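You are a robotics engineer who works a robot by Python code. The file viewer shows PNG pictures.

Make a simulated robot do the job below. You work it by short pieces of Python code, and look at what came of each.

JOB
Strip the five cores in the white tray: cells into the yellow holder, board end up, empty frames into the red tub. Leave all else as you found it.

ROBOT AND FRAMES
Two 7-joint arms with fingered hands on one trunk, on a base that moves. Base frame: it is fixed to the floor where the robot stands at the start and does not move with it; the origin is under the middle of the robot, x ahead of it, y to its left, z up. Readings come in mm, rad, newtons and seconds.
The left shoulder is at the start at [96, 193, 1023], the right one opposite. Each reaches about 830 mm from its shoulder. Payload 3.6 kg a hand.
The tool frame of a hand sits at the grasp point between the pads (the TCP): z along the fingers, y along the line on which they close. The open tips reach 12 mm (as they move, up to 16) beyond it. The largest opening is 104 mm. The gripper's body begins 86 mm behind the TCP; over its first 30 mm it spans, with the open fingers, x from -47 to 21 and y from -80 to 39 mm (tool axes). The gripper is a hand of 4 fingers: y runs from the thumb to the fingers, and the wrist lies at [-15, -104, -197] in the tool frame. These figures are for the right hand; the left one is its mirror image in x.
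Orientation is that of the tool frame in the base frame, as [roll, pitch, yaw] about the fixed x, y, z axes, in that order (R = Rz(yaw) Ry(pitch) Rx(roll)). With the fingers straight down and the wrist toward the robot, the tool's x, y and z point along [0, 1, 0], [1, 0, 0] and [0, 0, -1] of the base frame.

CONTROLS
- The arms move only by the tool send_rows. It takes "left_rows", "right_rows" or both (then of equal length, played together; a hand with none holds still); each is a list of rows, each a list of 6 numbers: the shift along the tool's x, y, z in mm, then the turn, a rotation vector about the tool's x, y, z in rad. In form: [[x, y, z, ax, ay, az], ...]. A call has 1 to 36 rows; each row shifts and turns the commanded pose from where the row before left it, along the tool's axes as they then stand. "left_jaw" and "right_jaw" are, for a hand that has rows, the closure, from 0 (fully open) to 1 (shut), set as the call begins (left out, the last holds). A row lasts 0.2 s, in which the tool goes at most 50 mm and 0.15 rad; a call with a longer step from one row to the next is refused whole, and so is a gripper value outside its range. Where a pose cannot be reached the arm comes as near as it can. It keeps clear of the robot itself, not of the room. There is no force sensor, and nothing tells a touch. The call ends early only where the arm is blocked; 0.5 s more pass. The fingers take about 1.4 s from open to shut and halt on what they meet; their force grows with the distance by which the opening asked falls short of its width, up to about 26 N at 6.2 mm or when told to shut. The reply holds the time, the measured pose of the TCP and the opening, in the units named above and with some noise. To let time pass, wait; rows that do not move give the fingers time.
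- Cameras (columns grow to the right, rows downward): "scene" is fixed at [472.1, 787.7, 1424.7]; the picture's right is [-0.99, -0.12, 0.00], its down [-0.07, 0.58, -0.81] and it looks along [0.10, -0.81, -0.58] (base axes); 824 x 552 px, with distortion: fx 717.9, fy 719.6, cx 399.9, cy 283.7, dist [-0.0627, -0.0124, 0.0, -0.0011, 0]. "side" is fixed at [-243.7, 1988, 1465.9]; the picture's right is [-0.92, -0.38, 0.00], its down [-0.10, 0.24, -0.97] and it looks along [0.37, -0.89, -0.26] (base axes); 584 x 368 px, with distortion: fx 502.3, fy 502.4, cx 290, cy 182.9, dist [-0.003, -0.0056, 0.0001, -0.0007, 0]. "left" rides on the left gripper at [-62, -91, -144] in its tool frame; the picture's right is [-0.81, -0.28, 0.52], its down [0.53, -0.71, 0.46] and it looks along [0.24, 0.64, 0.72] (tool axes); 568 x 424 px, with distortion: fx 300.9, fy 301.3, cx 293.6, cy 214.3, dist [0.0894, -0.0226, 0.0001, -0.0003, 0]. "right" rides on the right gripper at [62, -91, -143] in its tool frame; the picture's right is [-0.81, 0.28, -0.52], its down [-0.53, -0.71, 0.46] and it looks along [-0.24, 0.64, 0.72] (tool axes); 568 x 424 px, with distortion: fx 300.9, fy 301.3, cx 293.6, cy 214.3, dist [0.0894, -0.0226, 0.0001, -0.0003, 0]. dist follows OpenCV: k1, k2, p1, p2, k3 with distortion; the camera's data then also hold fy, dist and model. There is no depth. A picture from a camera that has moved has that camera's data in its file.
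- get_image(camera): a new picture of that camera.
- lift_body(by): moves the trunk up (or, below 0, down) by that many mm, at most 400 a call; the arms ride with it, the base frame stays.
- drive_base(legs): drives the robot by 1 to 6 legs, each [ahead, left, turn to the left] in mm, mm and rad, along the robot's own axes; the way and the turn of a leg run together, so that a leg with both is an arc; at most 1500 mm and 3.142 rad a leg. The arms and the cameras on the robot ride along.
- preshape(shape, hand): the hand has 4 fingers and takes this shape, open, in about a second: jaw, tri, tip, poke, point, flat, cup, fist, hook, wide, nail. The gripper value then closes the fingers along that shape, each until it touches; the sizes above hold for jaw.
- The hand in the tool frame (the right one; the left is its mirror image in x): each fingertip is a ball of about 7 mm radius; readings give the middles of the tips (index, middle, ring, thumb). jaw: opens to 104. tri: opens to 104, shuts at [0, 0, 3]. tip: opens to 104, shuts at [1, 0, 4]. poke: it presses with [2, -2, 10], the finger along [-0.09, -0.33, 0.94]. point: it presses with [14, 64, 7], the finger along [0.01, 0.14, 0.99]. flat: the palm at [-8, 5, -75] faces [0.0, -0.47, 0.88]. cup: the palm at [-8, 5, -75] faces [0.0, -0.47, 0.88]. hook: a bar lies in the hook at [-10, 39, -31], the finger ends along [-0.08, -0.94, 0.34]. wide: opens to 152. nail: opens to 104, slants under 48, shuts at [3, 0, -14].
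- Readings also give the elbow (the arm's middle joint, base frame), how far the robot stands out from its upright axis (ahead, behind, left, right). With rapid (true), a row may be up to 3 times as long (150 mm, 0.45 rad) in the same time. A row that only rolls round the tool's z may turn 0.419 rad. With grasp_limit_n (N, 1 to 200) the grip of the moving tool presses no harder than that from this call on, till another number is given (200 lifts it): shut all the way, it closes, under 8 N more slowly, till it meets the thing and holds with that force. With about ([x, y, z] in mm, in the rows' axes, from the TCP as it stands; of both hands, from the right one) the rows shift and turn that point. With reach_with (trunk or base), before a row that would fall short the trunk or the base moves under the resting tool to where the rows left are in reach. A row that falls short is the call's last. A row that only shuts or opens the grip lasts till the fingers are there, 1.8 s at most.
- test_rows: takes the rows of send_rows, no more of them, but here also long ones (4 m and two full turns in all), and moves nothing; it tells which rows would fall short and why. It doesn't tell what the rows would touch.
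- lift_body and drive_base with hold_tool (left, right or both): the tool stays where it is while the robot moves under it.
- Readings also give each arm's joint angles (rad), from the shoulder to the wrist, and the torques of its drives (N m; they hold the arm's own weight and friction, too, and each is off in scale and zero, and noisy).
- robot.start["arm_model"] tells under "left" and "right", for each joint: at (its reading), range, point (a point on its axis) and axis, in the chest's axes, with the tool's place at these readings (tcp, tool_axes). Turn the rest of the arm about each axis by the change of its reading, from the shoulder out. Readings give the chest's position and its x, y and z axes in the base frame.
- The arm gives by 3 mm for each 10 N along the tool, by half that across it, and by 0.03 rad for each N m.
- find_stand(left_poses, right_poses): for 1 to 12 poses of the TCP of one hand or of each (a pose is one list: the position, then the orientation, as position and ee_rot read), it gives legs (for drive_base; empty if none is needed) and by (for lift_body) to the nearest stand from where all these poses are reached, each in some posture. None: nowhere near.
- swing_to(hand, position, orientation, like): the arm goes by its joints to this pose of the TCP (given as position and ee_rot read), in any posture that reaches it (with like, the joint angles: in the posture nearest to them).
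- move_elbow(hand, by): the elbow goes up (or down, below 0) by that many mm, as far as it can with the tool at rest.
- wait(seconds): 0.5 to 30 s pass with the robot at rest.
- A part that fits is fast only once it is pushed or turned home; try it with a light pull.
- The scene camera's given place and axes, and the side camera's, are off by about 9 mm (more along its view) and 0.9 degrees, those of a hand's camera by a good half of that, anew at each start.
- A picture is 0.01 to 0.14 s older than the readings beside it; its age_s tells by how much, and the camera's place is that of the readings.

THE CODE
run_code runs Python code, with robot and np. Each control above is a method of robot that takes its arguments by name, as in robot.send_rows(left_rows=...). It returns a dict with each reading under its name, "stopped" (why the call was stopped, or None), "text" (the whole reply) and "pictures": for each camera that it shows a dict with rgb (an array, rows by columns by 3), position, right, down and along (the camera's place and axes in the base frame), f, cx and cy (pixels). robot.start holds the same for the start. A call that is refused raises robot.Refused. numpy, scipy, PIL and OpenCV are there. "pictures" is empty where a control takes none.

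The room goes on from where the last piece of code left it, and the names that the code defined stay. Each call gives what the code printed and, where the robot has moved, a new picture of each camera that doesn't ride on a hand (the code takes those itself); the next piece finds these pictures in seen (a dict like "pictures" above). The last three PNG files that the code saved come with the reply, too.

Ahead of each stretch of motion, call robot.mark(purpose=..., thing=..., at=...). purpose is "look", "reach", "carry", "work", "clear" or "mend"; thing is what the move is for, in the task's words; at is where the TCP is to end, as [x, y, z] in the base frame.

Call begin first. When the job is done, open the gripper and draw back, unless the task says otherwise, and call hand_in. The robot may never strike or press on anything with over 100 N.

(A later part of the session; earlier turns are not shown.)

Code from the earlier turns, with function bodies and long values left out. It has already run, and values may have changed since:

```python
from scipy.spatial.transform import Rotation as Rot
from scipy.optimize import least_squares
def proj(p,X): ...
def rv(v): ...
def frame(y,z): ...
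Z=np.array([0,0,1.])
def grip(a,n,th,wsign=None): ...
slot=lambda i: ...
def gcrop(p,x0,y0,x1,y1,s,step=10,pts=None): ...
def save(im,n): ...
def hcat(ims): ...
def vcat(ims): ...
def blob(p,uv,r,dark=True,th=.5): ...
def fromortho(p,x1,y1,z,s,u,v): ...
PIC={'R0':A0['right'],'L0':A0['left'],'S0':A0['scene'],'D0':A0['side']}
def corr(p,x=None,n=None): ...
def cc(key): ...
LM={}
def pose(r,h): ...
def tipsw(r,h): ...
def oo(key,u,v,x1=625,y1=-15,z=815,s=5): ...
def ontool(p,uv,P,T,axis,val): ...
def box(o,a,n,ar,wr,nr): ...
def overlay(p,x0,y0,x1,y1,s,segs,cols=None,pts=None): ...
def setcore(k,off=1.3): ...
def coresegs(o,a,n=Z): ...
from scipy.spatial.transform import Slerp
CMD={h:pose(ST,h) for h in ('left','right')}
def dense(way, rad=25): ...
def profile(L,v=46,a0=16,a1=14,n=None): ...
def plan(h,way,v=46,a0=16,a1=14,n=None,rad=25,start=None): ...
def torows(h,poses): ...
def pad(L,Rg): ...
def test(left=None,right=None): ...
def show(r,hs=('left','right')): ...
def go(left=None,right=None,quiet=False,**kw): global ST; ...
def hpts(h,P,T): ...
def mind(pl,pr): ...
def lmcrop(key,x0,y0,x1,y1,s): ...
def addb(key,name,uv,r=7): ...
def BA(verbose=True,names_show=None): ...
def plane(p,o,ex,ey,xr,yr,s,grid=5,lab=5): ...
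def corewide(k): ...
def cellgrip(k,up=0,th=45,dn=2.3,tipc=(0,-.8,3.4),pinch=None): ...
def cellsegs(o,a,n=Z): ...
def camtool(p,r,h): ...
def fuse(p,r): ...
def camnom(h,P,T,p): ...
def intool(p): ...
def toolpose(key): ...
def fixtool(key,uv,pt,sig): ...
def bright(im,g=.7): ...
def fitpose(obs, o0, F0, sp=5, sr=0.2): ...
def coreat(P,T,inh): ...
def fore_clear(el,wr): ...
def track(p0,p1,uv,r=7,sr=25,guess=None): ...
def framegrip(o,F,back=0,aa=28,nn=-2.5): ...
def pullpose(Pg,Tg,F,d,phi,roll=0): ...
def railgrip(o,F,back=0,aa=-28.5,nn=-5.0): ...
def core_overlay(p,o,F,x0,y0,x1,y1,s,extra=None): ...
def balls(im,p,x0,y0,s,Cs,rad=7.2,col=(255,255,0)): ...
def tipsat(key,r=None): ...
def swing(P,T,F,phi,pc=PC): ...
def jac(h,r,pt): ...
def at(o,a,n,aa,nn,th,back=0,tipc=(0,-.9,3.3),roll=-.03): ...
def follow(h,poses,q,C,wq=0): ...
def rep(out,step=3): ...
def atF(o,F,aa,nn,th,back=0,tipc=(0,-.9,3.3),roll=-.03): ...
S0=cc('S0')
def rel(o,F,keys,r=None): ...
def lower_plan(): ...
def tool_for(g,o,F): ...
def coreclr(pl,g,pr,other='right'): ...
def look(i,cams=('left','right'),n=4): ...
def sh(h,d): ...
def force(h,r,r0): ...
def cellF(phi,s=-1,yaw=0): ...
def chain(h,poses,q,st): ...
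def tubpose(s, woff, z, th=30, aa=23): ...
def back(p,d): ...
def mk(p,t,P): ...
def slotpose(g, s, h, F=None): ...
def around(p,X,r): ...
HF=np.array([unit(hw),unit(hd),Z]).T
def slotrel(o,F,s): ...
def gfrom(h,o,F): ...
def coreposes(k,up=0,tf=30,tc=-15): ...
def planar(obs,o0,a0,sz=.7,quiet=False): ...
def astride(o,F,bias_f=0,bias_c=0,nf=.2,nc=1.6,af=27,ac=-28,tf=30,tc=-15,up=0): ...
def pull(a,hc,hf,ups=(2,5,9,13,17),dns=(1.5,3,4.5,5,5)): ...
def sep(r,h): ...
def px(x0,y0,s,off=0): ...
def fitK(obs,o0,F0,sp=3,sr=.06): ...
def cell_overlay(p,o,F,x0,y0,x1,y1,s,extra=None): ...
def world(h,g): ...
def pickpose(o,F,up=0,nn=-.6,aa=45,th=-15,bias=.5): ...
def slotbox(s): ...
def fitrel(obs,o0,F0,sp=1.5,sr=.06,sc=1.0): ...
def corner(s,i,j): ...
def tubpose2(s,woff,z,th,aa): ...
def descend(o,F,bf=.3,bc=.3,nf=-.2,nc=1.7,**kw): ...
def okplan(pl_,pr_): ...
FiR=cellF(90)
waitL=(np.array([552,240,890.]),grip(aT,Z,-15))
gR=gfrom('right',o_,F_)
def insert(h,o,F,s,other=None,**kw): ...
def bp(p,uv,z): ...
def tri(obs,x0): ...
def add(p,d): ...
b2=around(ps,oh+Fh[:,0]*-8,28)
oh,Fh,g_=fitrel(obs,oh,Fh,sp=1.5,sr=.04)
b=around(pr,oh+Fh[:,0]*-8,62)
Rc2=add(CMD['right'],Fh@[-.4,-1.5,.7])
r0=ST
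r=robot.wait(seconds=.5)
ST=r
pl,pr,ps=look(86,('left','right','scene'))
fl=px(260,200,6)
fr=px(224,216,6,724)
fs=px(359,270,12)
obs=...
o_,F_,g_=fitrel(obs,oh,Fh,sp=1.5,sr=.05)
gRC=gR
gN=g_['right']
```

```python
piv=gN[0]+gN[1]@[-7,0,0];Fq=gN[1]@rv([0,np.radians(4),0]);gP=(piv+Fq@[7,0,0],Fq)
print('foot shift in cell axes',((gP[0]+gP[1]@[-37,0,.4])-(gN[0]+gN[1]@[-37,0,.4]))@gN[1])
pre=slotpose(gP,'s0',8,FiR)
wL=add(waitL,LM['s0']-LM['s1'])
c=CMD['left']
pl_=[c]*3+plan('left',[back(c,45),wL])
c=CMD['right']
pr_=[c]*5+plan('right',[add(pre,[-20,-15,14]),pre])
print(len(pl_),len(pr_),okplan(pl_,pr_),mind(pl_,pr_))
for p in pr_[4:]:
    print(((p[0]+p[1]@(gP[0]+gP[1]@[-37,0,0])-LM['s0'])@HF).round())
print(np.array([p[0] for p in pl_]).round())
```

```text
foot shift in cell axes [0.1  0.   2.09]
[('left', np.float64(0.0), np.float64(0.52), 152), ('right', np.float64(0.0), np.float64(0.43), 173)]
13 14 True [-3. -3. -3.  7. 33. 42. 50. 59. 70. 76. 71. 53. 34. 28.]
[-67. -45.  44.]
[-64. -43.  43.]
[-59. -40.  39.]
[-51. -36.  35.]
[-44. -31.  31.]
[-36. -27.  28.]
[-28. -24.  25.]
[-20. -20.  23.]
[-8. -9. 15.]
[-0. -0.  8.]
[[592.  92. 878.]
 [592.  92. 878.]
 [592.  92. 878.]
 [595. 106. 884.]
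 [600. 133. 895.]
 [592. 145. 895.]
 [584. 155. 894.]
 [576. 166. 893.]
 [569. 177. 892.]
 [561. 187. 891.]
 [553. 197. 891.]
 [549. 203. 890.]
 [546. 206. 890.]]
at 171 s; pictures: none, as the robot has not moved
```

```python
mk('carry','cell of the fourth core',slotpose(gP,'s0',-19.5,FiR)[0])
r=go(pl_,pr_,left_jaw=.745)
print(sep(r,'right'))
pl,pr,ps=look(87,('left','right','scene'))
o_,F_=world('right',gP)
bl=around(pl,LM['s0']+Z*22,55);bs=around(ps,LM['s0']+Z*22,32);br=around(pr,LM['s0']+Z*22,55);print(bl,bs,br)
cs=[corner('s0',i,j) for i in(1,-1) for j in(1,-1)]
save(hcat([gcrop(pl,*bl,7),gcrop(ps,*bs,12)]),'a.png')
save(hcat([cell_overlay(pl,o_,F_,*bl,5,cs),cell_overlay(ps,o_,F_,*bs,8,cs),cell_overlay(pr,o_,F_,*br,4,cs)]),'b.png')
```

```text
left P [547.5 204.8 891.1] err [ 1.36 -1.55  1.11] rot err [-2.  1.  4.] w 25.4 tips [[-0.2, 19.7, 3.7], [9.1, -4.5, -46.7], [24.8, -6.7, -54.7], [-0.2, -21.3, 3.4]] 
   q [1.997, 1.168, -1.127, 1.99, 1.386, -1.168, 0.74] tq [10.72, 1.66, 6.85, 0.27, -0.03, 0.7, 0.05] elbow [241.2, 467.4, 1006.7]
right P [666.5 129.1 869.9] err [1.05 2.03 0.68] rot err [ 2.  4. -2.] w 11.3 tips [[0.1, 10.1, 3.8], [-8.3, -1.4, -58.1], [-24.9, -3.9, -65.9], [-0.2, -15.2, 2.9]] 
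   q [2.323, 0.016, -1.641, 1.187, 1.051, -1.213, 1.58] tq [17.69, 0.88, 6.92, -0.28, -0.64, 0.34, 0.11] elbow [408.9, -170.0, 1056.4]
t 175.0 stopped None chest [79.4, 0.5, 1035.0]
(175.0, 'sep', np.float64(25.3), 'w', 11.3, [0.1, 10.1, 3.8], [-0.2, -15.2, 2.9], 'mid', np.float64(-58.1), 'dz', np.float64(0.7), array([  0.1,   2.7, -10.9]))
(264, 94, 374, 204) (291, 313, 355, 377) (228, 231, 338, 341)
at 175 s; pictures: scene, side, a.png, b.png
```

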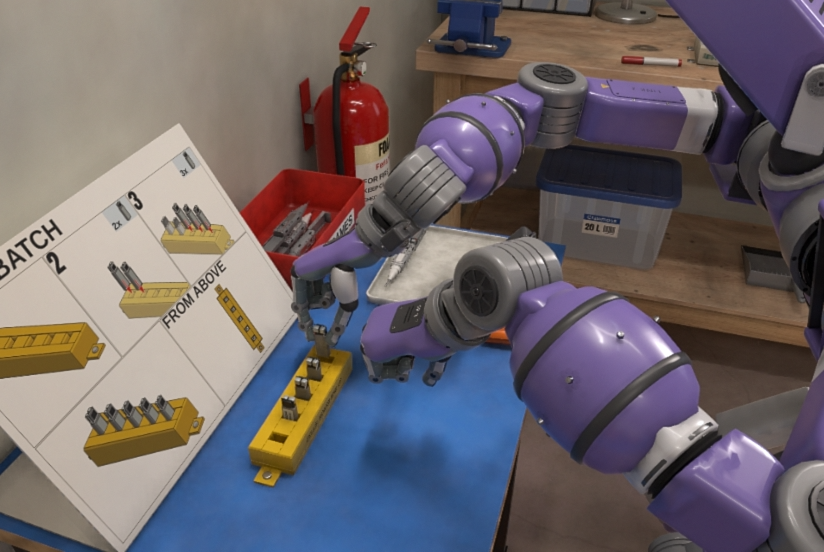

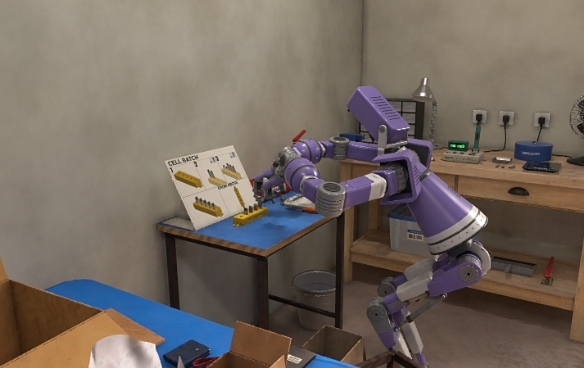

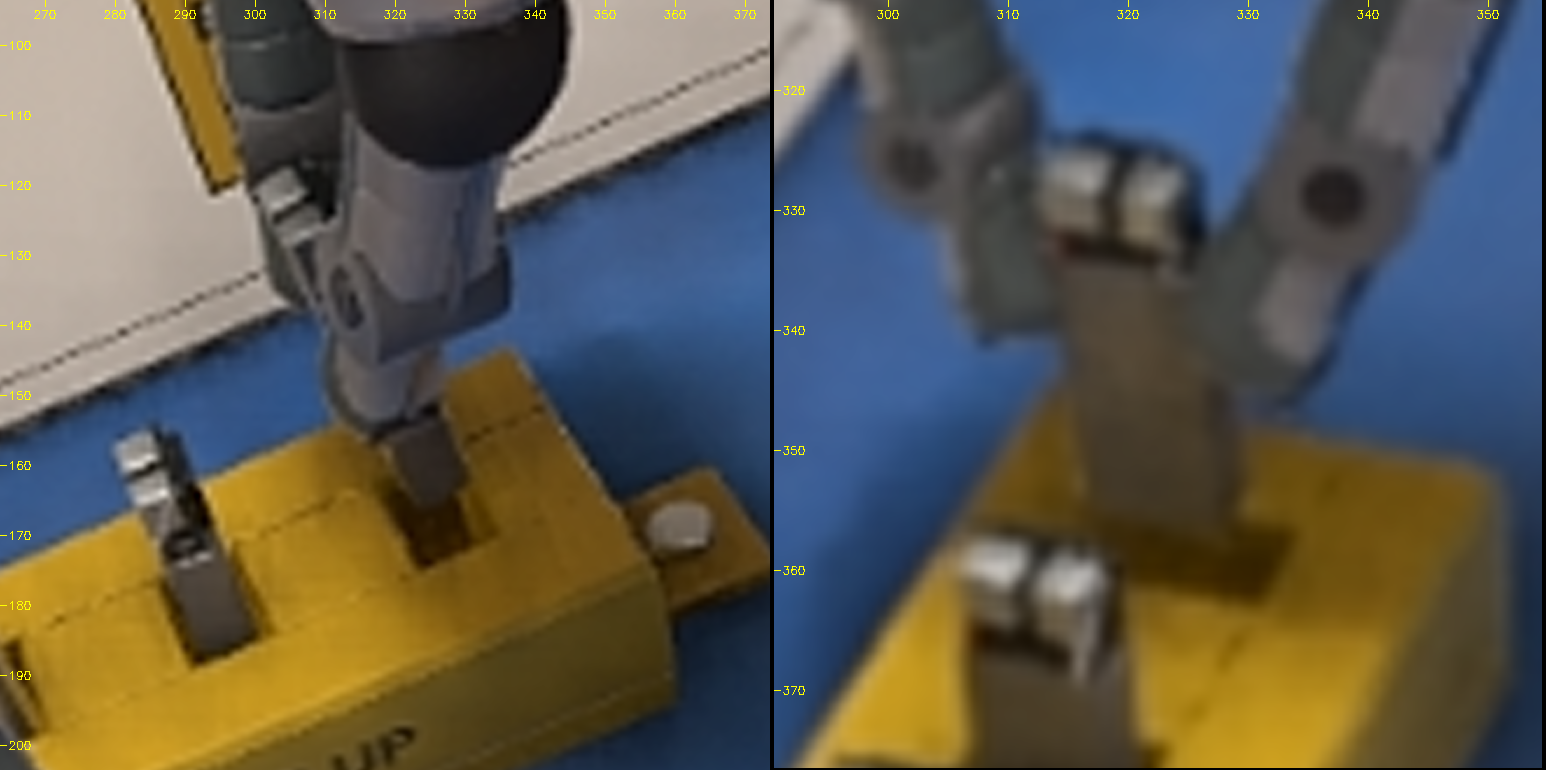

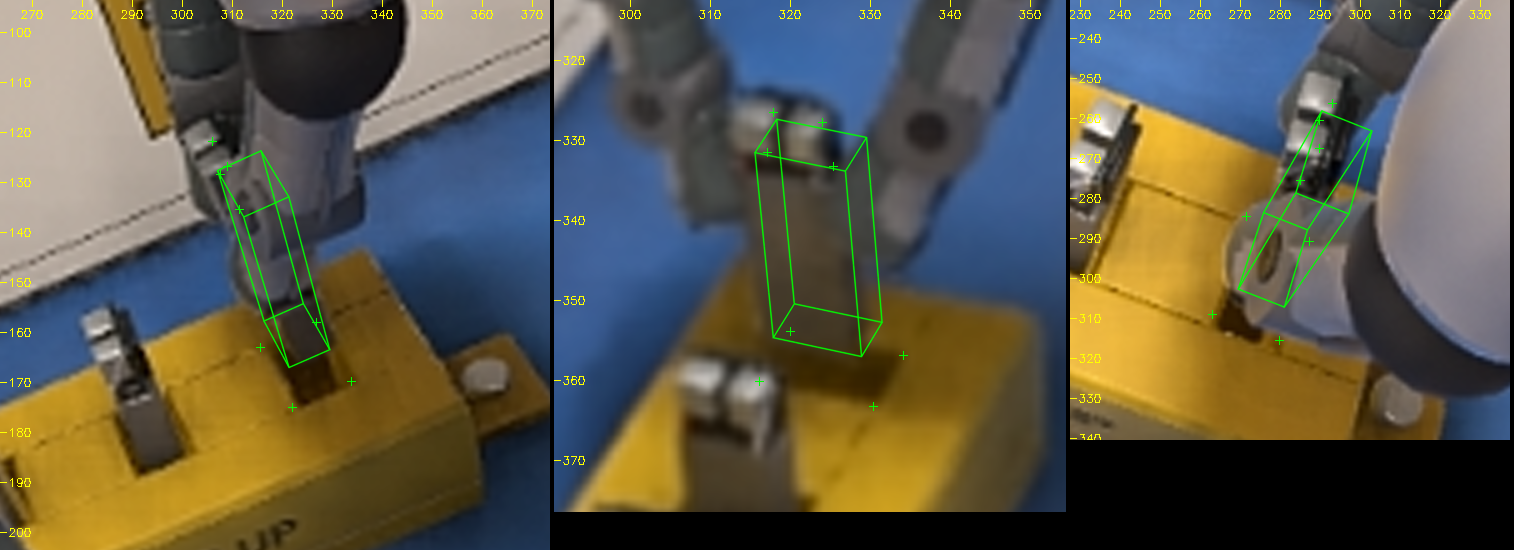

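```python
def enh(p,g=.6): return dict(p,rgb=(255*(p['rgb']/255.)**g).astype(np.uint8))
save(hcat([gcrop(enh(pl),306,146,346,182,18,5),gcrop(enh(ps),308,322,342,368,18,5)]),'a.png')
save(gcrop(enh(pr),255,240,315,325,10,5),'b.png')
```

```text
at 175 s; pictures: a.png, b.png
```

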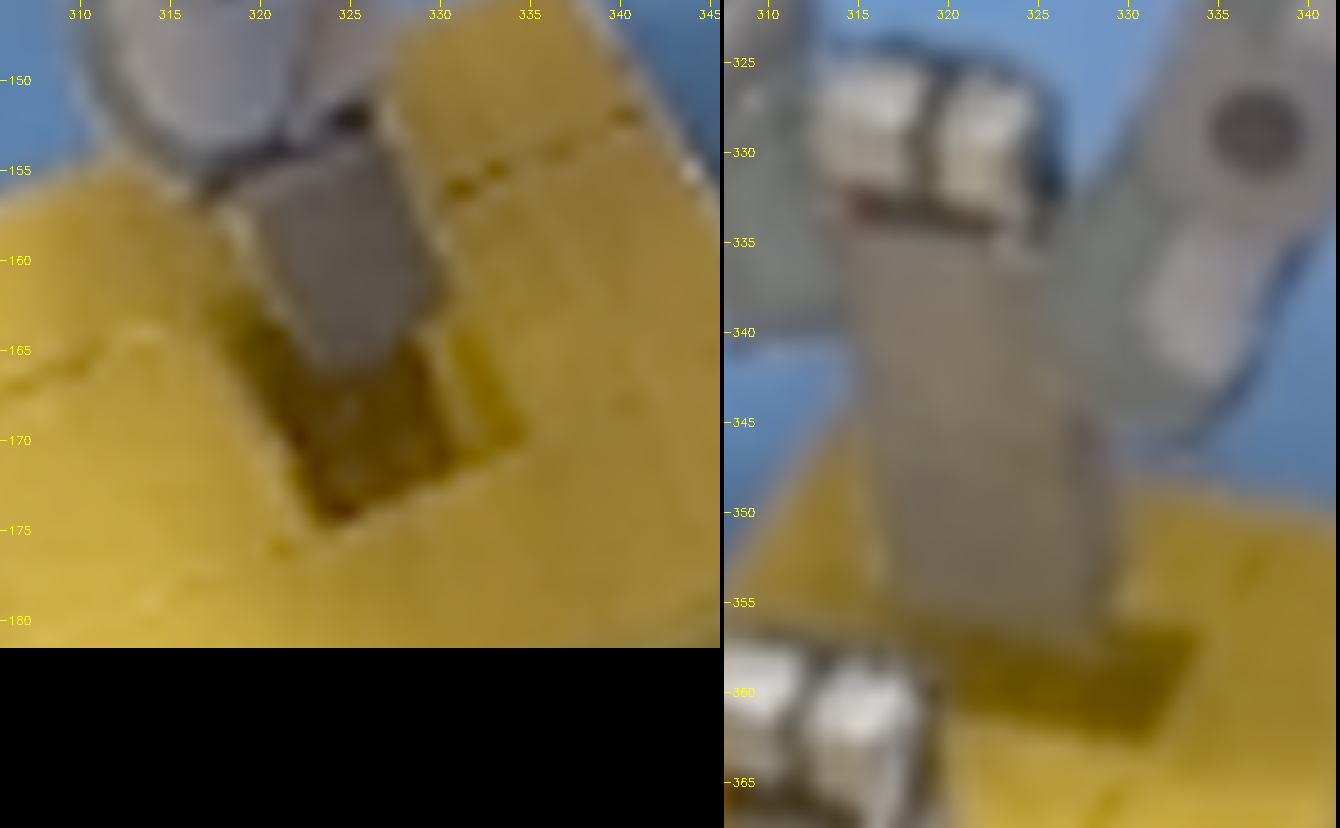

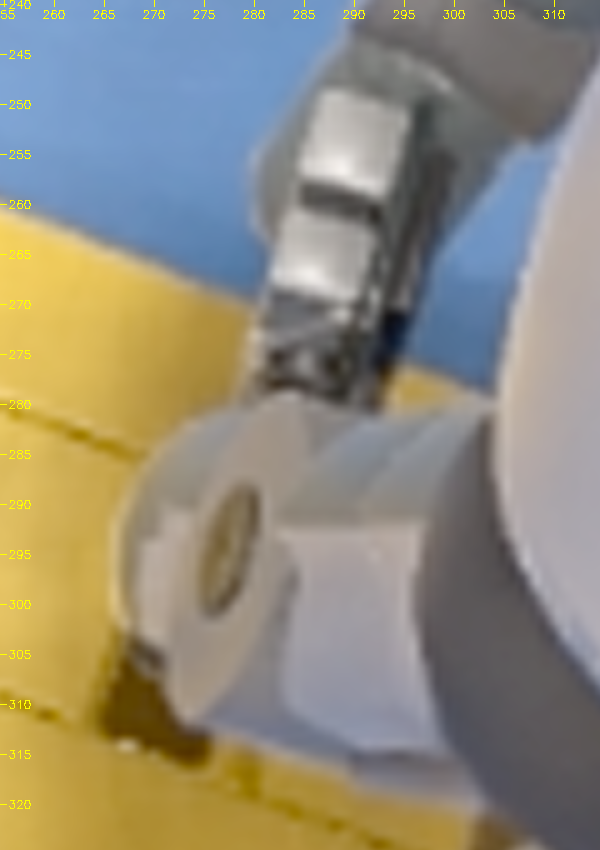

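```python
fl=px(306,146,18);fs=px(308,322,18,724)
obs=[('L87','tm',fl(318,386)),('L87','bm',fl(448,318)),('L87',corner('s0',1,-1),fl(325,533)),('L87',corner('s0',-1,-1),fl(530,447)),('L87',corner('s0',1,1),fl(200,305)),
('S87','cf',fs(868,158)),('S87','cn',fs(978,176)),('S87','red',fs(850,208)),('S87','white',fs(1012,240)),('S87','tp',fs(895,615)),('S87','tm',fs(1095,660)),('S87',corner('s0',1,-1),fs(1150,748)),('S87',corner('s0',-1,-1),fs(1205,630))]
o0,F0=world('right',gN)
o_,F_,g_=fitrel(obs,o0,F0,sp=2,sr=.04,sc=1.5)
print('foot',((o_+F_@[-37,0,.4]-LM['s0'])@HF).round(1),'tilt',np.degrees(Rot.from_matrix(F_@FiR.T).as_rotvec()@HF).round(1))
print('foot prior',((o0+F0@[-37,0,.4]-LM['s0'])@HF).round(1),'tilt',np.degrees(Rot.from_matrix(F0@FiR.T).as_rotvec()@HF).round(1))
```

```text
res [-0.2  0.1  0.1  0.  -0.3 -0.1  0.1 -0.5  0.2  0.5 -0.  -0.9 -0.  -0.8  0.5  0.9 -0.2  0.9  0.1 -0.1 -0.3 -0.5 -0.7  0.2  0.   0.4] shifts [ 0.7  1.   0.2  0.1  0.1 -0. ] moved [-1.9  2.1  2.2] [ 0.5 -0.5  0.4]
left tips in thing [[20.4, -110.9, 53.5], [20.4, -151.9, 53.8]] true-cmd [1.3 1.  1.8]
foot [ 1.8 -0.3  6.1] tilt [-4.5  0.4  0.5]
foot prior [-0.  -2.1  8. ] tilt [-4. -0.  0.]
at 175 s; pictures: none, as the robot has not moved
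```

```python
gq=gfrom('right',o_,F_);p3=slotpose(gq,'s0',2.8,FiR)
c=CMD['right'];m=((c[0]+p3[0])/2,Slerp([0,1],Rot.from_matrix([c[1],p3[1]]))(.5).as_matrix())
r=go(None,[m,p3])
pl,pr,ps=look(88,('left','right','scene'))
save(hcat([gcrop(enh(pl),306,146,346,182,18,5),gcrop(enh(ps),308,322,342,368,18,5)]),'a.png')
```

```text
right P [663.6 125.2 866.9] err [0.62 0.12 1.14] rot err [ 1. -1.  3.] w 10.5 tips [[0.9, 11.2, 4.3], [-8.3, -1.4, -58.1], [-24.9, -3.9, -65.9], [0.8, -15.3, 2.4]] 
   q [2.299, 0.084, -1.632, 1.293, 0.995, -1.171, 1.67] tq [17.59, -0.2, 7.76, -0.61, -0.49, 0.34, 0.04] elbow [409.9, -190.2, 1045.8]
t 175.8 stopped None chest [79.4, 0.2, 1035.0]
at 176 s; pictures: scene, side, a.png
```

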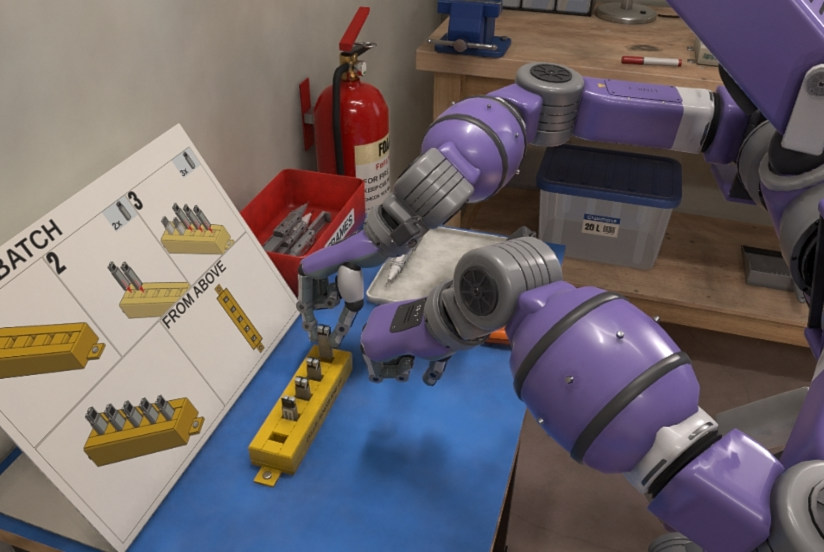

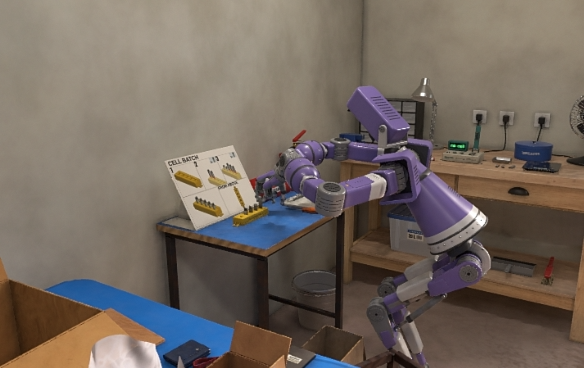

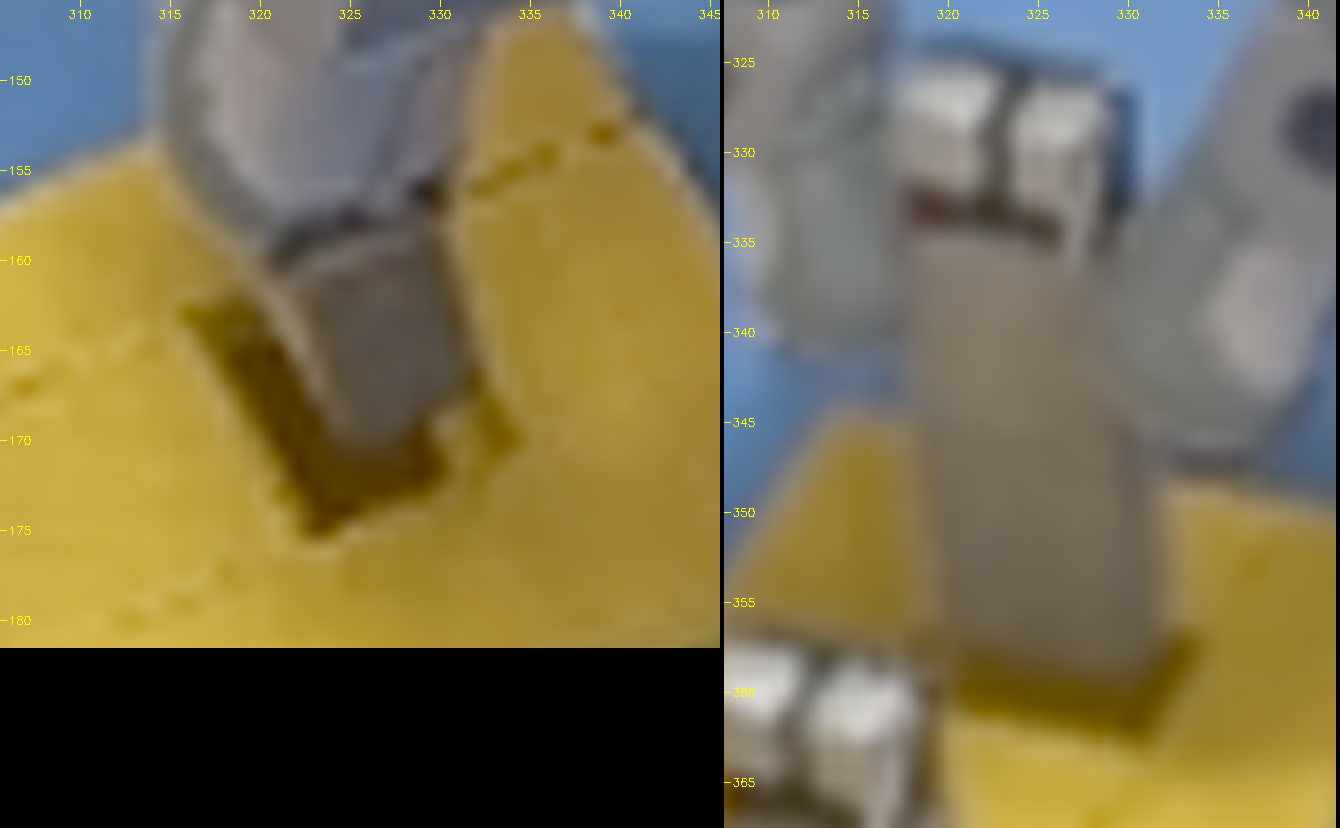

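```python
obs=[('L88','tm',fl(350,462)),('L88','bm',fl(478,398)),('L88',corner('s0',1,-1),fl(312,545)),('L88',corner('s0',-1,-1),fl(525,452)),('L88',corner('s0',1,1),fl(178,312)),
('S88','cf',fs(942,160)),('S88','cn',fs(1052,178)),('S88','red',fs(918,215)),('S88','white',fs(1075,245)),('S88','tp',fs(945,650)),('S88','tm',fs(1135,692)),('S88',corner('s0',1,-1),fs(1150,748)),('S88',corner('s0',-1,-1),fs(1205,635))]
o0,F0=world('right',gq)
o_,F_,g_=fitrel(obs,o0,F0,sp=1.5,sr=.03,sc=1.5)
print('foot',((o_+F_@[-37,0,.4]-LM['s0'])@HF).round(1),'tilt',np.degrees(Rot.from_matrix(F_@FiR.T).as_rotvec()@HF).round(1))
```

```text
res [-0.3 -0.   0.2  0.1 -0.4 -0.3 -0.4 -0.3  0.7  0.5 -0.2 -0.8 -0.2 -0.7  0.4  1.  -0.   1.1 -0.1 -0.2  0.  -0.4 -0.6  0.2  0.1  0.1] shifts [ 0.9  0.7  0.1  0.2  0.1 -0. ] moved [-0.  -0.9 -1.1] [ 0.6 -0.1  0.1]
left tips in thing [[19.9, -107.5, 58.1], [20.2, -148.5, 58.5]] true-cmd [1.4 0.3 1.7]
foot [-0.9 -1.1  2.8] tilt [-0.1  0.1  0.6]
at 176 s; pictures: none, as the robot has not moved
```

```python
r=insert('right',o_+HF@[.25,.25,0],F_,'s0')
print(sep(r,'right'))
pl,ps=look(89,('left','scene'))
save(hcat([gcrop(enh(pl,.8),270,130,360,200,9,10),gcrop(enh(ps,.8),295,325,350,385,11,10)]),'a.png')
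```

```text
offset [-0.68 -0.88  2.76]
right P [663.6 126.1 843.8] err [-0.08  0.38  0.3 ] rot err [ 1. -1. -4.] w 10.5 tips [[0.9, 11.2, 4.3], [-8.3, -1.4, -58.1], [-24.9, -3.9, -65.9], [0.8, -15.3, 2.4]] 
   q [2.274, 0.077, -1.67, 1.288, 0.967, -1.141, 1.707] tq [17.19, -0.48, 7.37, -0.08, -0.63, 0.27, 0.1] elbow [408.7, -186.9, 1037.4]
t 177.2 stopped None chest [79.8, -0.0, 1034.5]
[1.02 0.12 0.51]
(177.2, 'sep', np.float64(26.6), 'w', 10.5, [0.9, 11.2, 4.3], [0.8, -15.3, 2.4], 'mid', np.float64(-58.1), 'dz', np.float64(0.3), array([-0.8,  0.6, -9.7]))
at 177 s; pictures: scene, side, a.png
```

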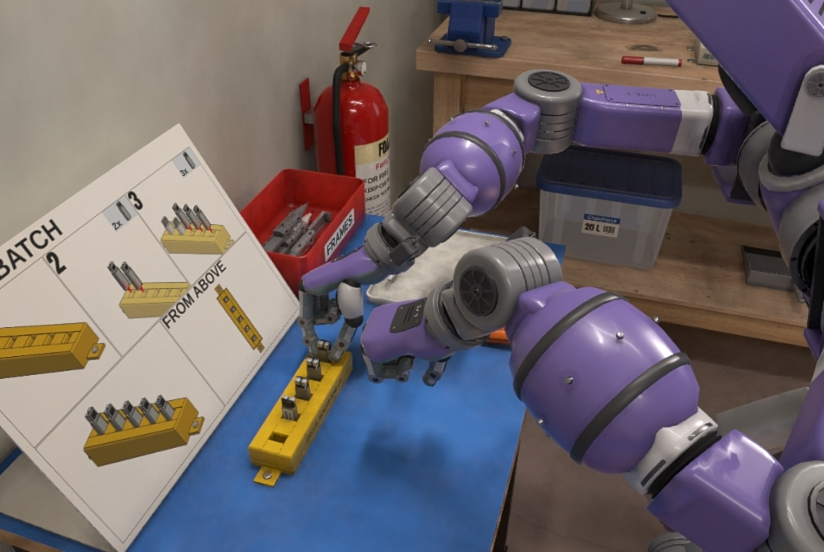

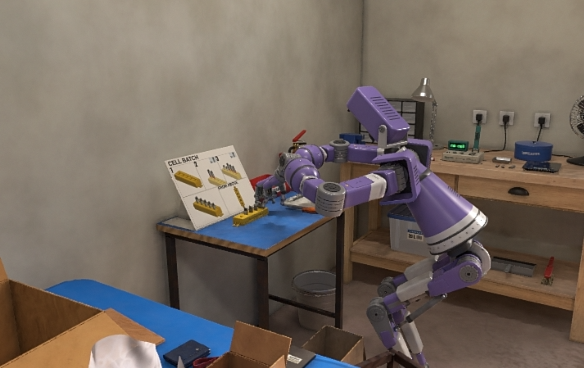

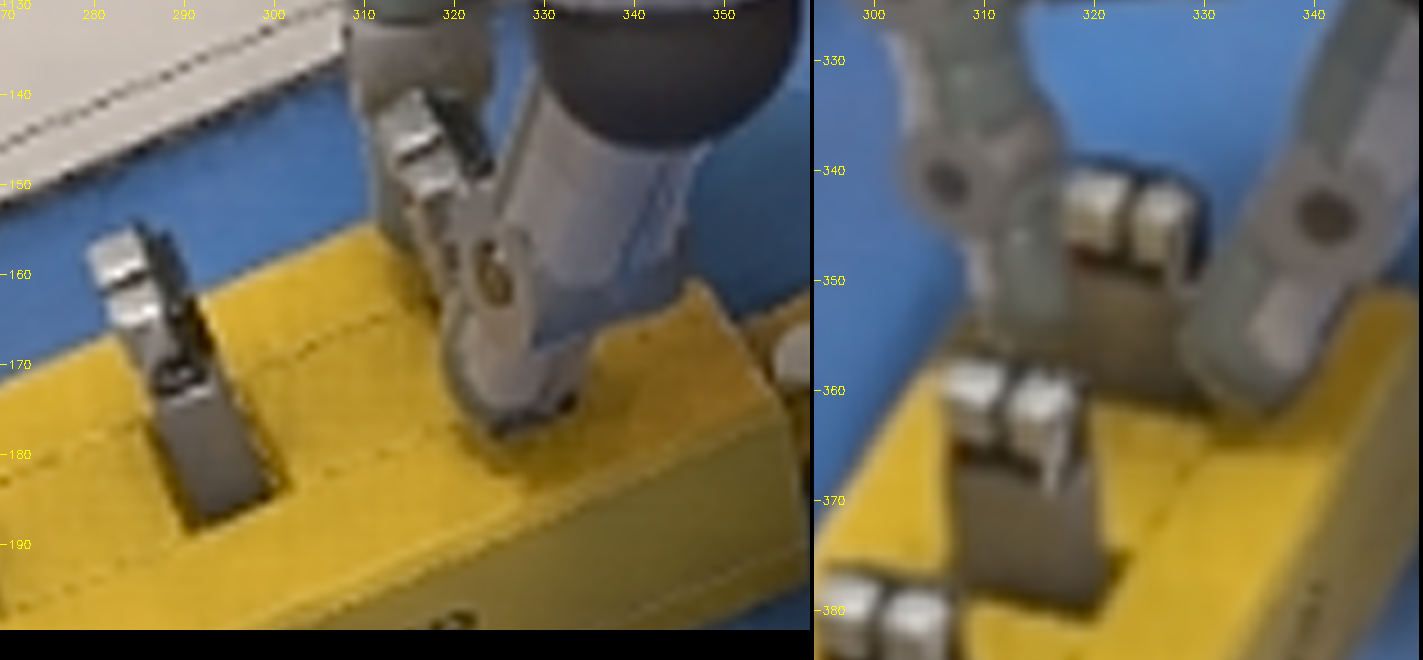

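```python
c=CMD['right'];up=add(c,[-2,-3,37])
mk('clear','cell of the fourth core',up[0])
r=go(None,[c]*3+[add(c,[0,0,7]),add(c,[-1,-1,22]),up],right_jaw=.76)
pl,pr,ps=look(90,('left','right','scene'))
save(hcat([gcrop(enh(pl,.8),270,130,360,200,8,10),gcrop(enh(ps,.8),275,325,360,430,6,10)]),'a.png')
s82=dict(S0,rgb=PIC['S82']['rgb'])
save(hcat([gcrop(s82,370,212,450,300,9,10),gcrop(ps,370,212,450,300,9,10)]),'b.png')
save(hcat([PIC['L81']['rgb'],PIC['L80']['rgb']]),'c.png')
```

```text
right P [662.3 122.5 881.2] err [ 0.62 -0.22  0.7 ] rot err [-2.  1. -4.] w 26.1 tips [[-0.2, 20.5, 4.3], [-8.4, -4.0, -46.6], [-25.7, -7.3, -54.6], [0.3, -20.8, 3.4]] 
   q [2.327, 0.091, -1.618, 1.299, 1.019, -1.196, 1.662] tq [17.78, 0.17, 7.57, -0.54, -0.54, 0.3, 0.02] elbow [407.2, -191.9, 1054.6]
t 179.7 stopped None chest [79.8, -0.0, 1034.5]
at 180 s; pictures: scene, side, a.png, b.png, c.png
```

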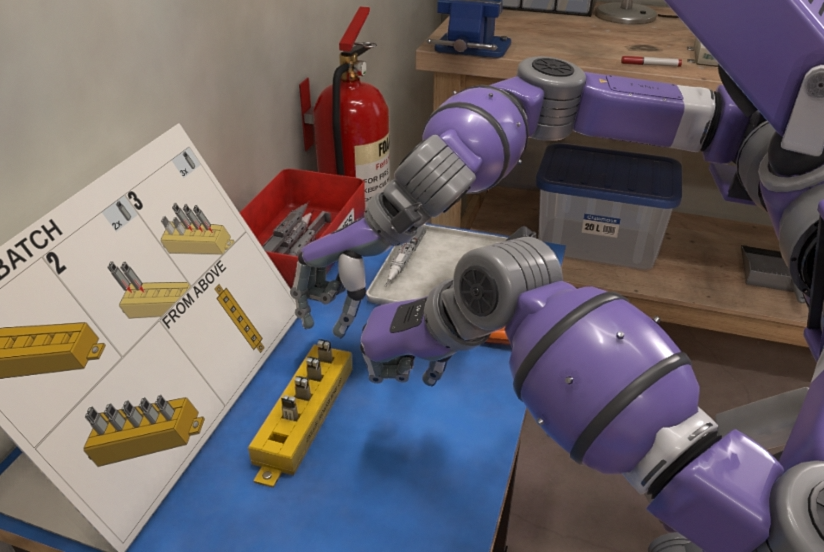

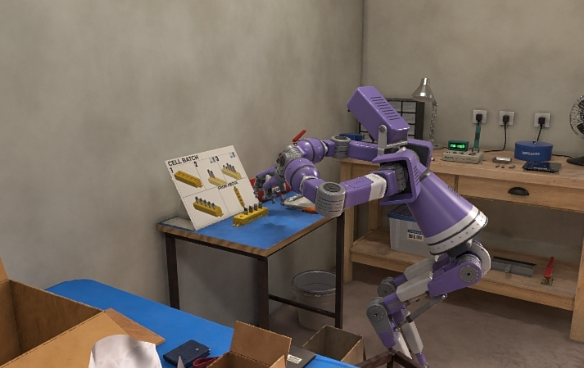

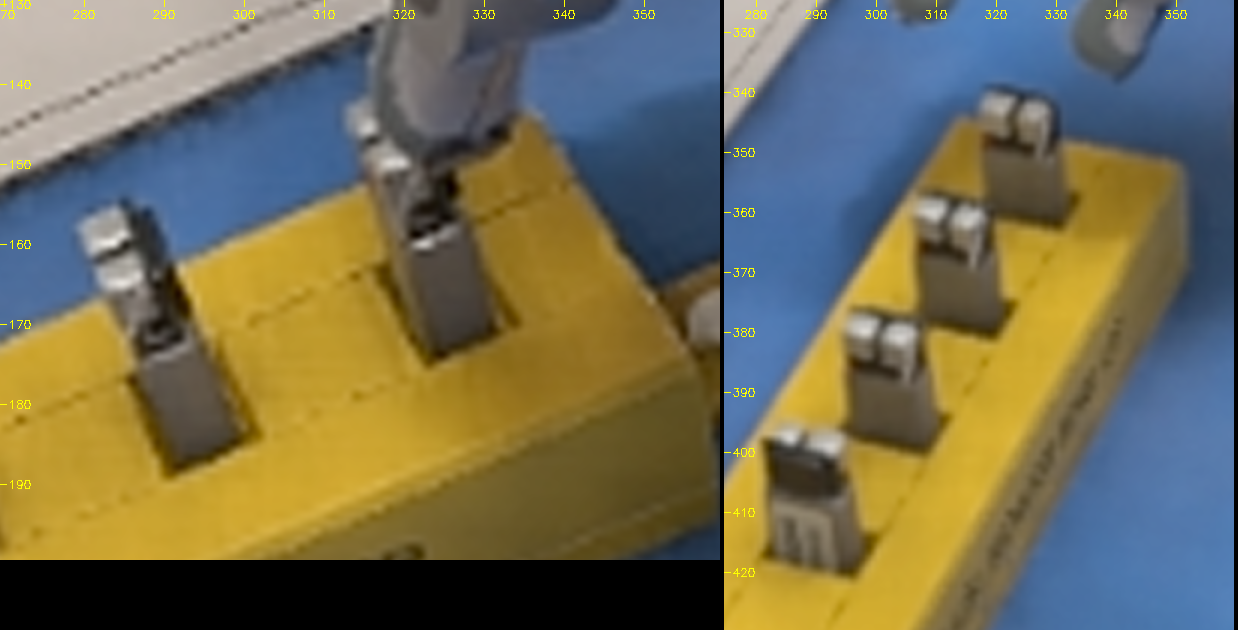

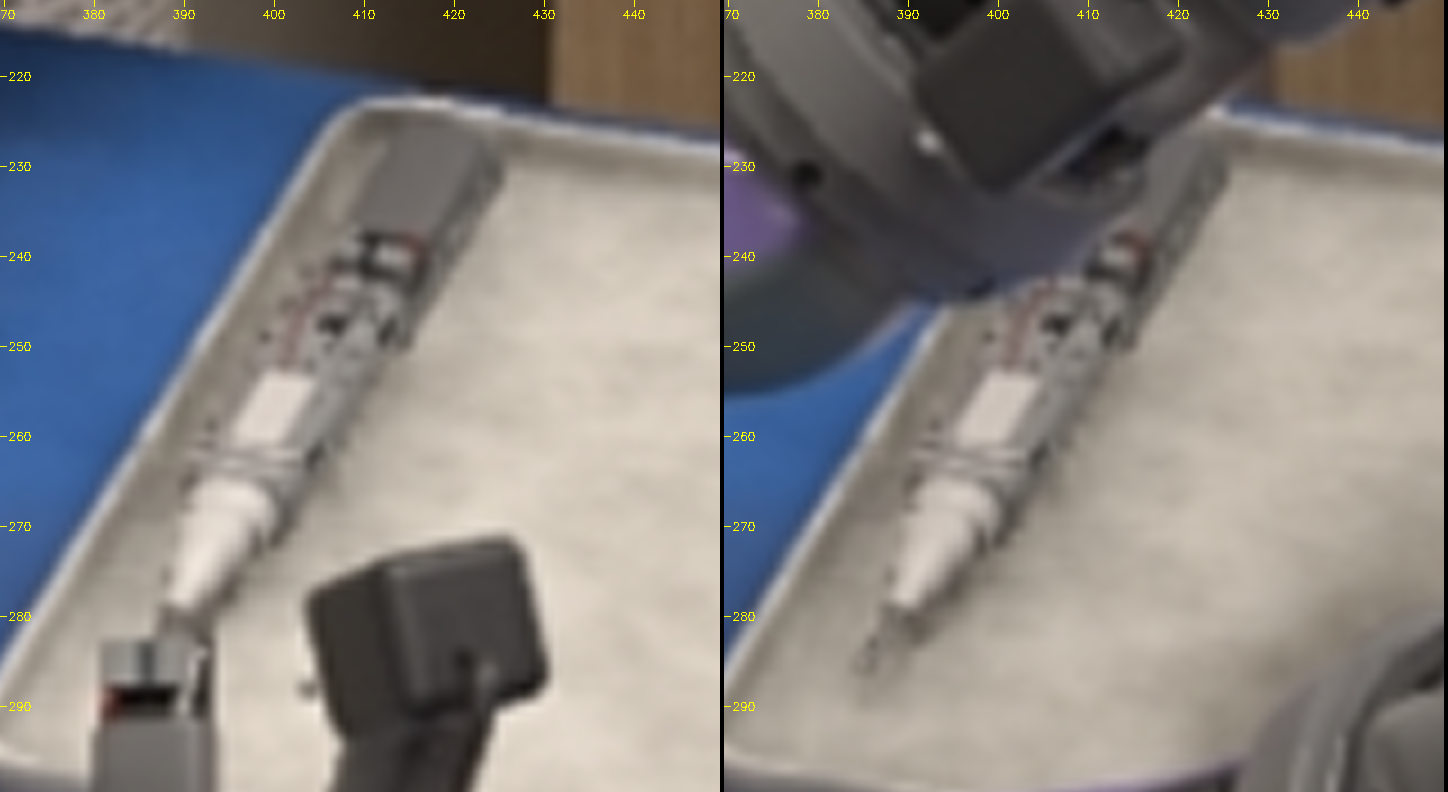

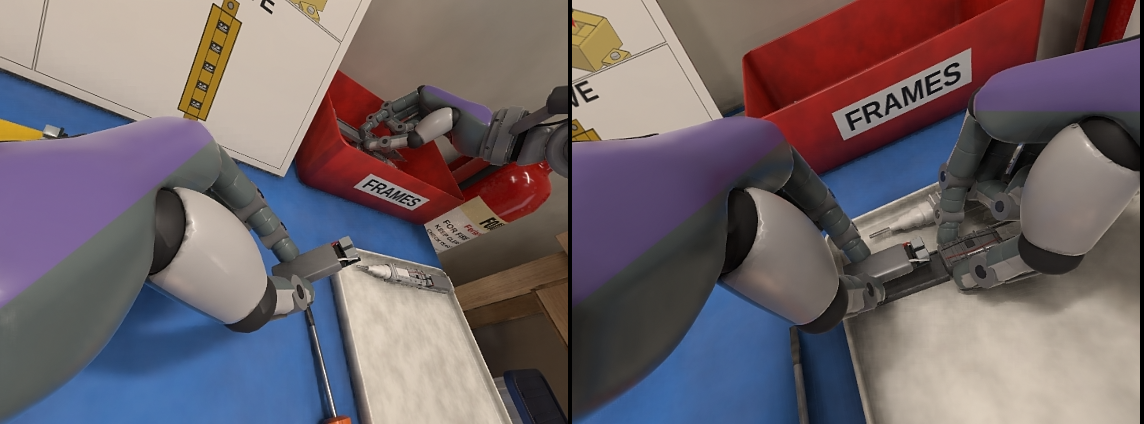

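```python
fs=px(370,212,9)
obs=[(s82,'chip',fs(333,322)),(s82,'cf',fs(398,255)),(s82,'red',fs(420,243)),(s82,'lb',fs(272,408)),(s82,'nose',fs(182,610)),
(cc('L78'),'tip',(286.3,221.5)),(cc('L78'),'nose',(307.7,213.5)),(cc('R78'),'tip',(238.5,212)),(cc('R78'),'nose',(258,216))]
oE,FE=planar(obs,np.array([590.1,-187.4,812.6]),np.array([.15,.99,0]),.01);aE=FE[:,0]
def bp(p,uv,z):
    s=least_squares(lambda x:proj(p,np.array([x[0],x[1],z]))[0]-np.array(uv),[600.,-100.]) ;return np.r_[s.x,z]
for nm,p,uv in [('rim S a',s82,fs(330,125)),('rim S b',s82,fs(230,285)),('rim S c',s82,fs(120,470)),('rim S d',s82,fs(10,660)),('end rim',s82,fs(470,106)),('end rim',s82,fs(700,133)),
   ('rimR',cc('R78'),(240,189)),('rimR',cc('R78'),(300,202)),('rimL',cc('L78'),(280,198)),('rimL',cc('L78'),(330,176))]:
    X=bp(p,uv,814);print(nm,X.round(1),((X-oE)@FE).round(1))
pl81=cc('L81')
save(hcat([core_overlay(s82,oE,FE,370,212,450,300,8),core_overlay(pl81,oE,FE,345,235,465,315,7)]),'a.png')
save(gcrop(pl81,385,245,465,305,14,5),'b.png')
```

```text
res [-0.5  0.4 -0.1  1.  -0.  -0.1  0.6  0.5 -1.   0.9  1.1  1.3  0.4  0.7  0.4 -1.4  0.3 -0.8] o [ 591.88 -186.3   812.6 ] a [0.2  0.98 0.  ]
rim S a [ 608.3 -228.   814. ] [-37.7 -24.3   1.4]
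rim S b [ 618.8 -171.4  814. ] [ 19.9 -23.5   1.4]
rim S c [ 629.1 -111.1  814. ] [ 81.  -21.9   1.4]
rim S d [638.3 -54.3 814. ] [138.5 -19.9   1.4]
end rim [ 583.5 -238.   814. ] [-52.3  -1.9   1.4]
end rim [ 540.6 -233.6  814. ] [-56.3  41.1   1.4]
rimR [637.6 -55.3 814. ] [137.4 -19.4   1.4]
rimR [ 628.9 -102.6  814. ] [ 89.3 -20.    1.4]
rimL [638.7 -63.3 814. ] [129.7 -22.    1.4]
rimL [ 632.  -101.6  814. ] [ 90.9 -22.8   1.4]
at 180 s; pictures: a.png, b.png
```

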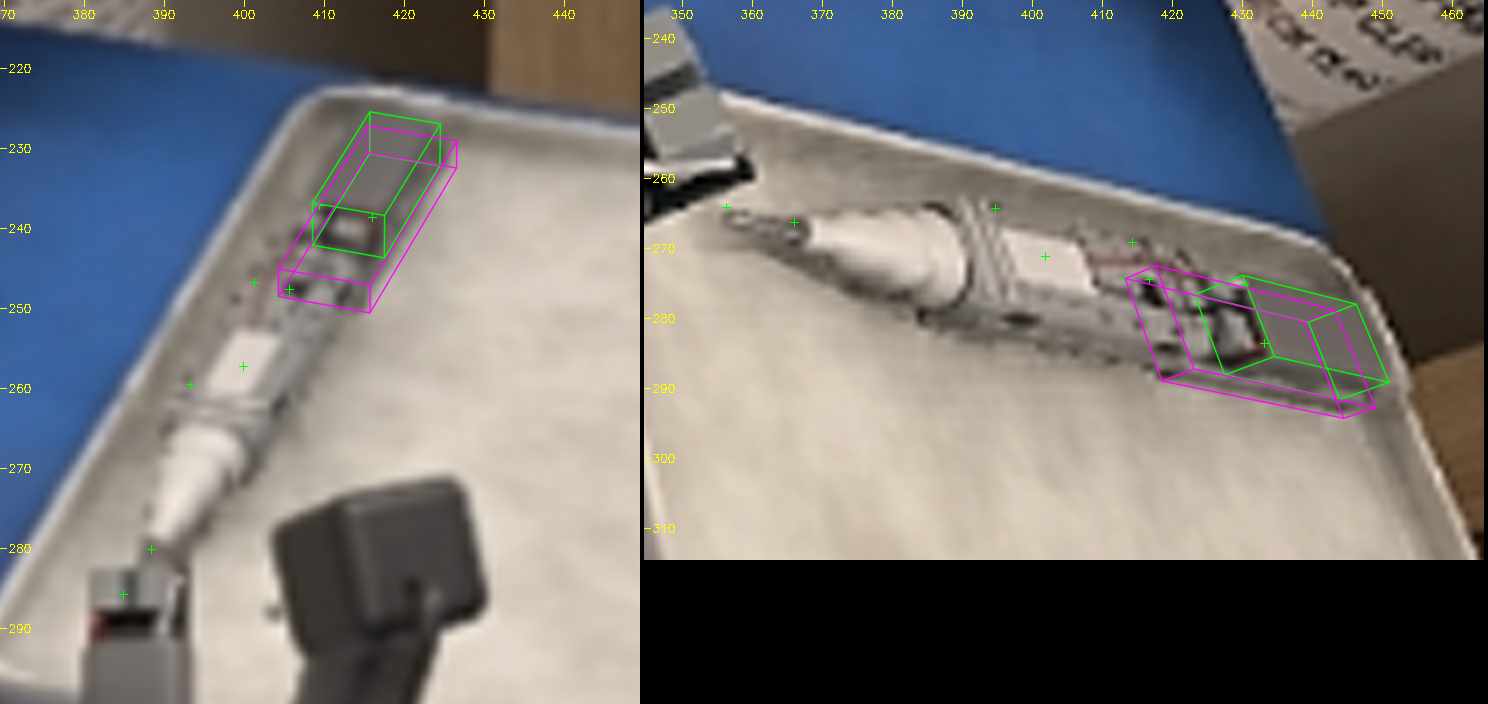

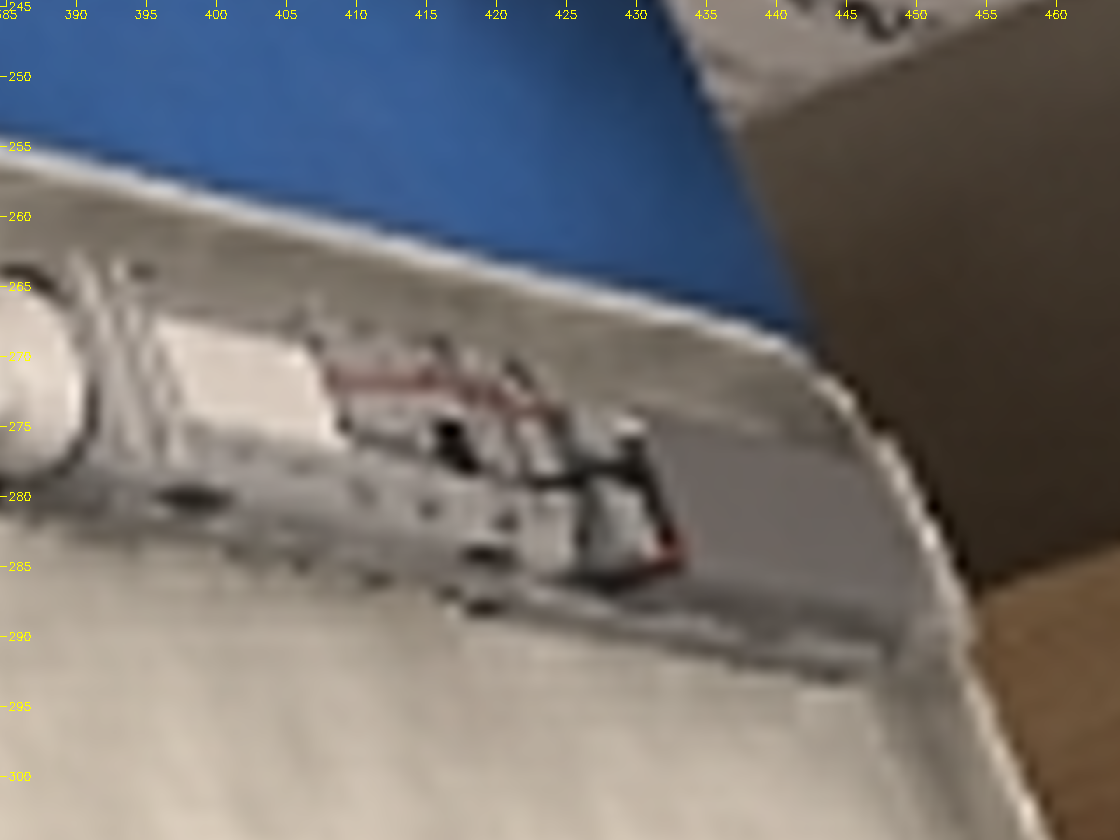

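```python
hv=astride(oE,FE,3.4,1.7,nf=-.2,nc=1.7,up=20)
print({h:hv[h][0].round(1) for h in hv})
cl,cr=CMD['left'],CMD['right']
def midR(a,b,f): return Slerp([0,1],Rot.from_matrix([a,b]))(f).as_matrix()
pr_=plan('right',[(np.array([630,20,895.]),midR(cr[1],hv['right'][1],.3)),add(hv['right'],[2,25,36]),hv['right']])
pl_=plan('left',[(np.array([565,60,893.]),midR(cl[1],hv['left'][1],.4)),add(hv['left'],[-3,28,32]),hv['left']],n=len(pr_)+1)
print(len(pl_),len(pr_),okplan(pl_,pr_),mind(pl_,pr_))
print(np.array([p[0] for p in pl_]).round().tolist());print(np.array([p[0] for p in pr_]).round().tolist())
test(pl_,pr_)
```

```text
{'left': array([ 594. , -157.4,  835.4]), 'right': array([ 584.5, -214.3,  837.7])}
[('left', np.float64(0.0), np.float64(0.51), 148), ('right', np.float64(0.0), np.float64(0.51), 221)]
12 11 True [44. 46. 50. 45. 39. 36. 35. 37. 37. 24. 15.  7.]
[[548.0, 193.0, 890.0], [551.0, 166.0, 891.0], [556.0, 128.0, 892.0], [561.0, 90.0, 892.0], [566.0, 51.0, 892.0], [571.0, 13.0, 887.0], [577.0, -25.0, 882.0], [582.0, -63.0, 876.0], [587.0, -101.0, 871.0], [591.0, -134.0, 861.0], [593.0, -150.0, 844.0], [594.0, -157.0, 835.0]]
[[657.0, 109.0, 882.0], [649.0, 82.0, 886.0], [637.0, 43.0, 892.0], [627.0, 3.0, 893.0], [618.0, -37.0, 889.0], [610.0, -77.0, 885.0], [602.0, -117.0, 881.0], [593.0, -157.0, 877.0], [586.0, -192.0, 868.0], [585.0, -207.0, 848.0], [584.0, -214.0, 838.0]]
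12 rows: every row is in reach
left fingertips at the last pose, as now bent (base frame): [[613.0, -164.0, 834.0], [595.0, -126.0, 873.0], [595.0, -108.0, 872.0], [573.0, -156.0, 834.0]]
right fingertips at the last pose, as now bent (base frame): [[605.0, -216.0, 834.0], [575.0, -233.0, 880.0], [569.0, -249.0, 884.0], [565.0, -208.0, 834.0]]
at 180 s; pictures: scene, side
```

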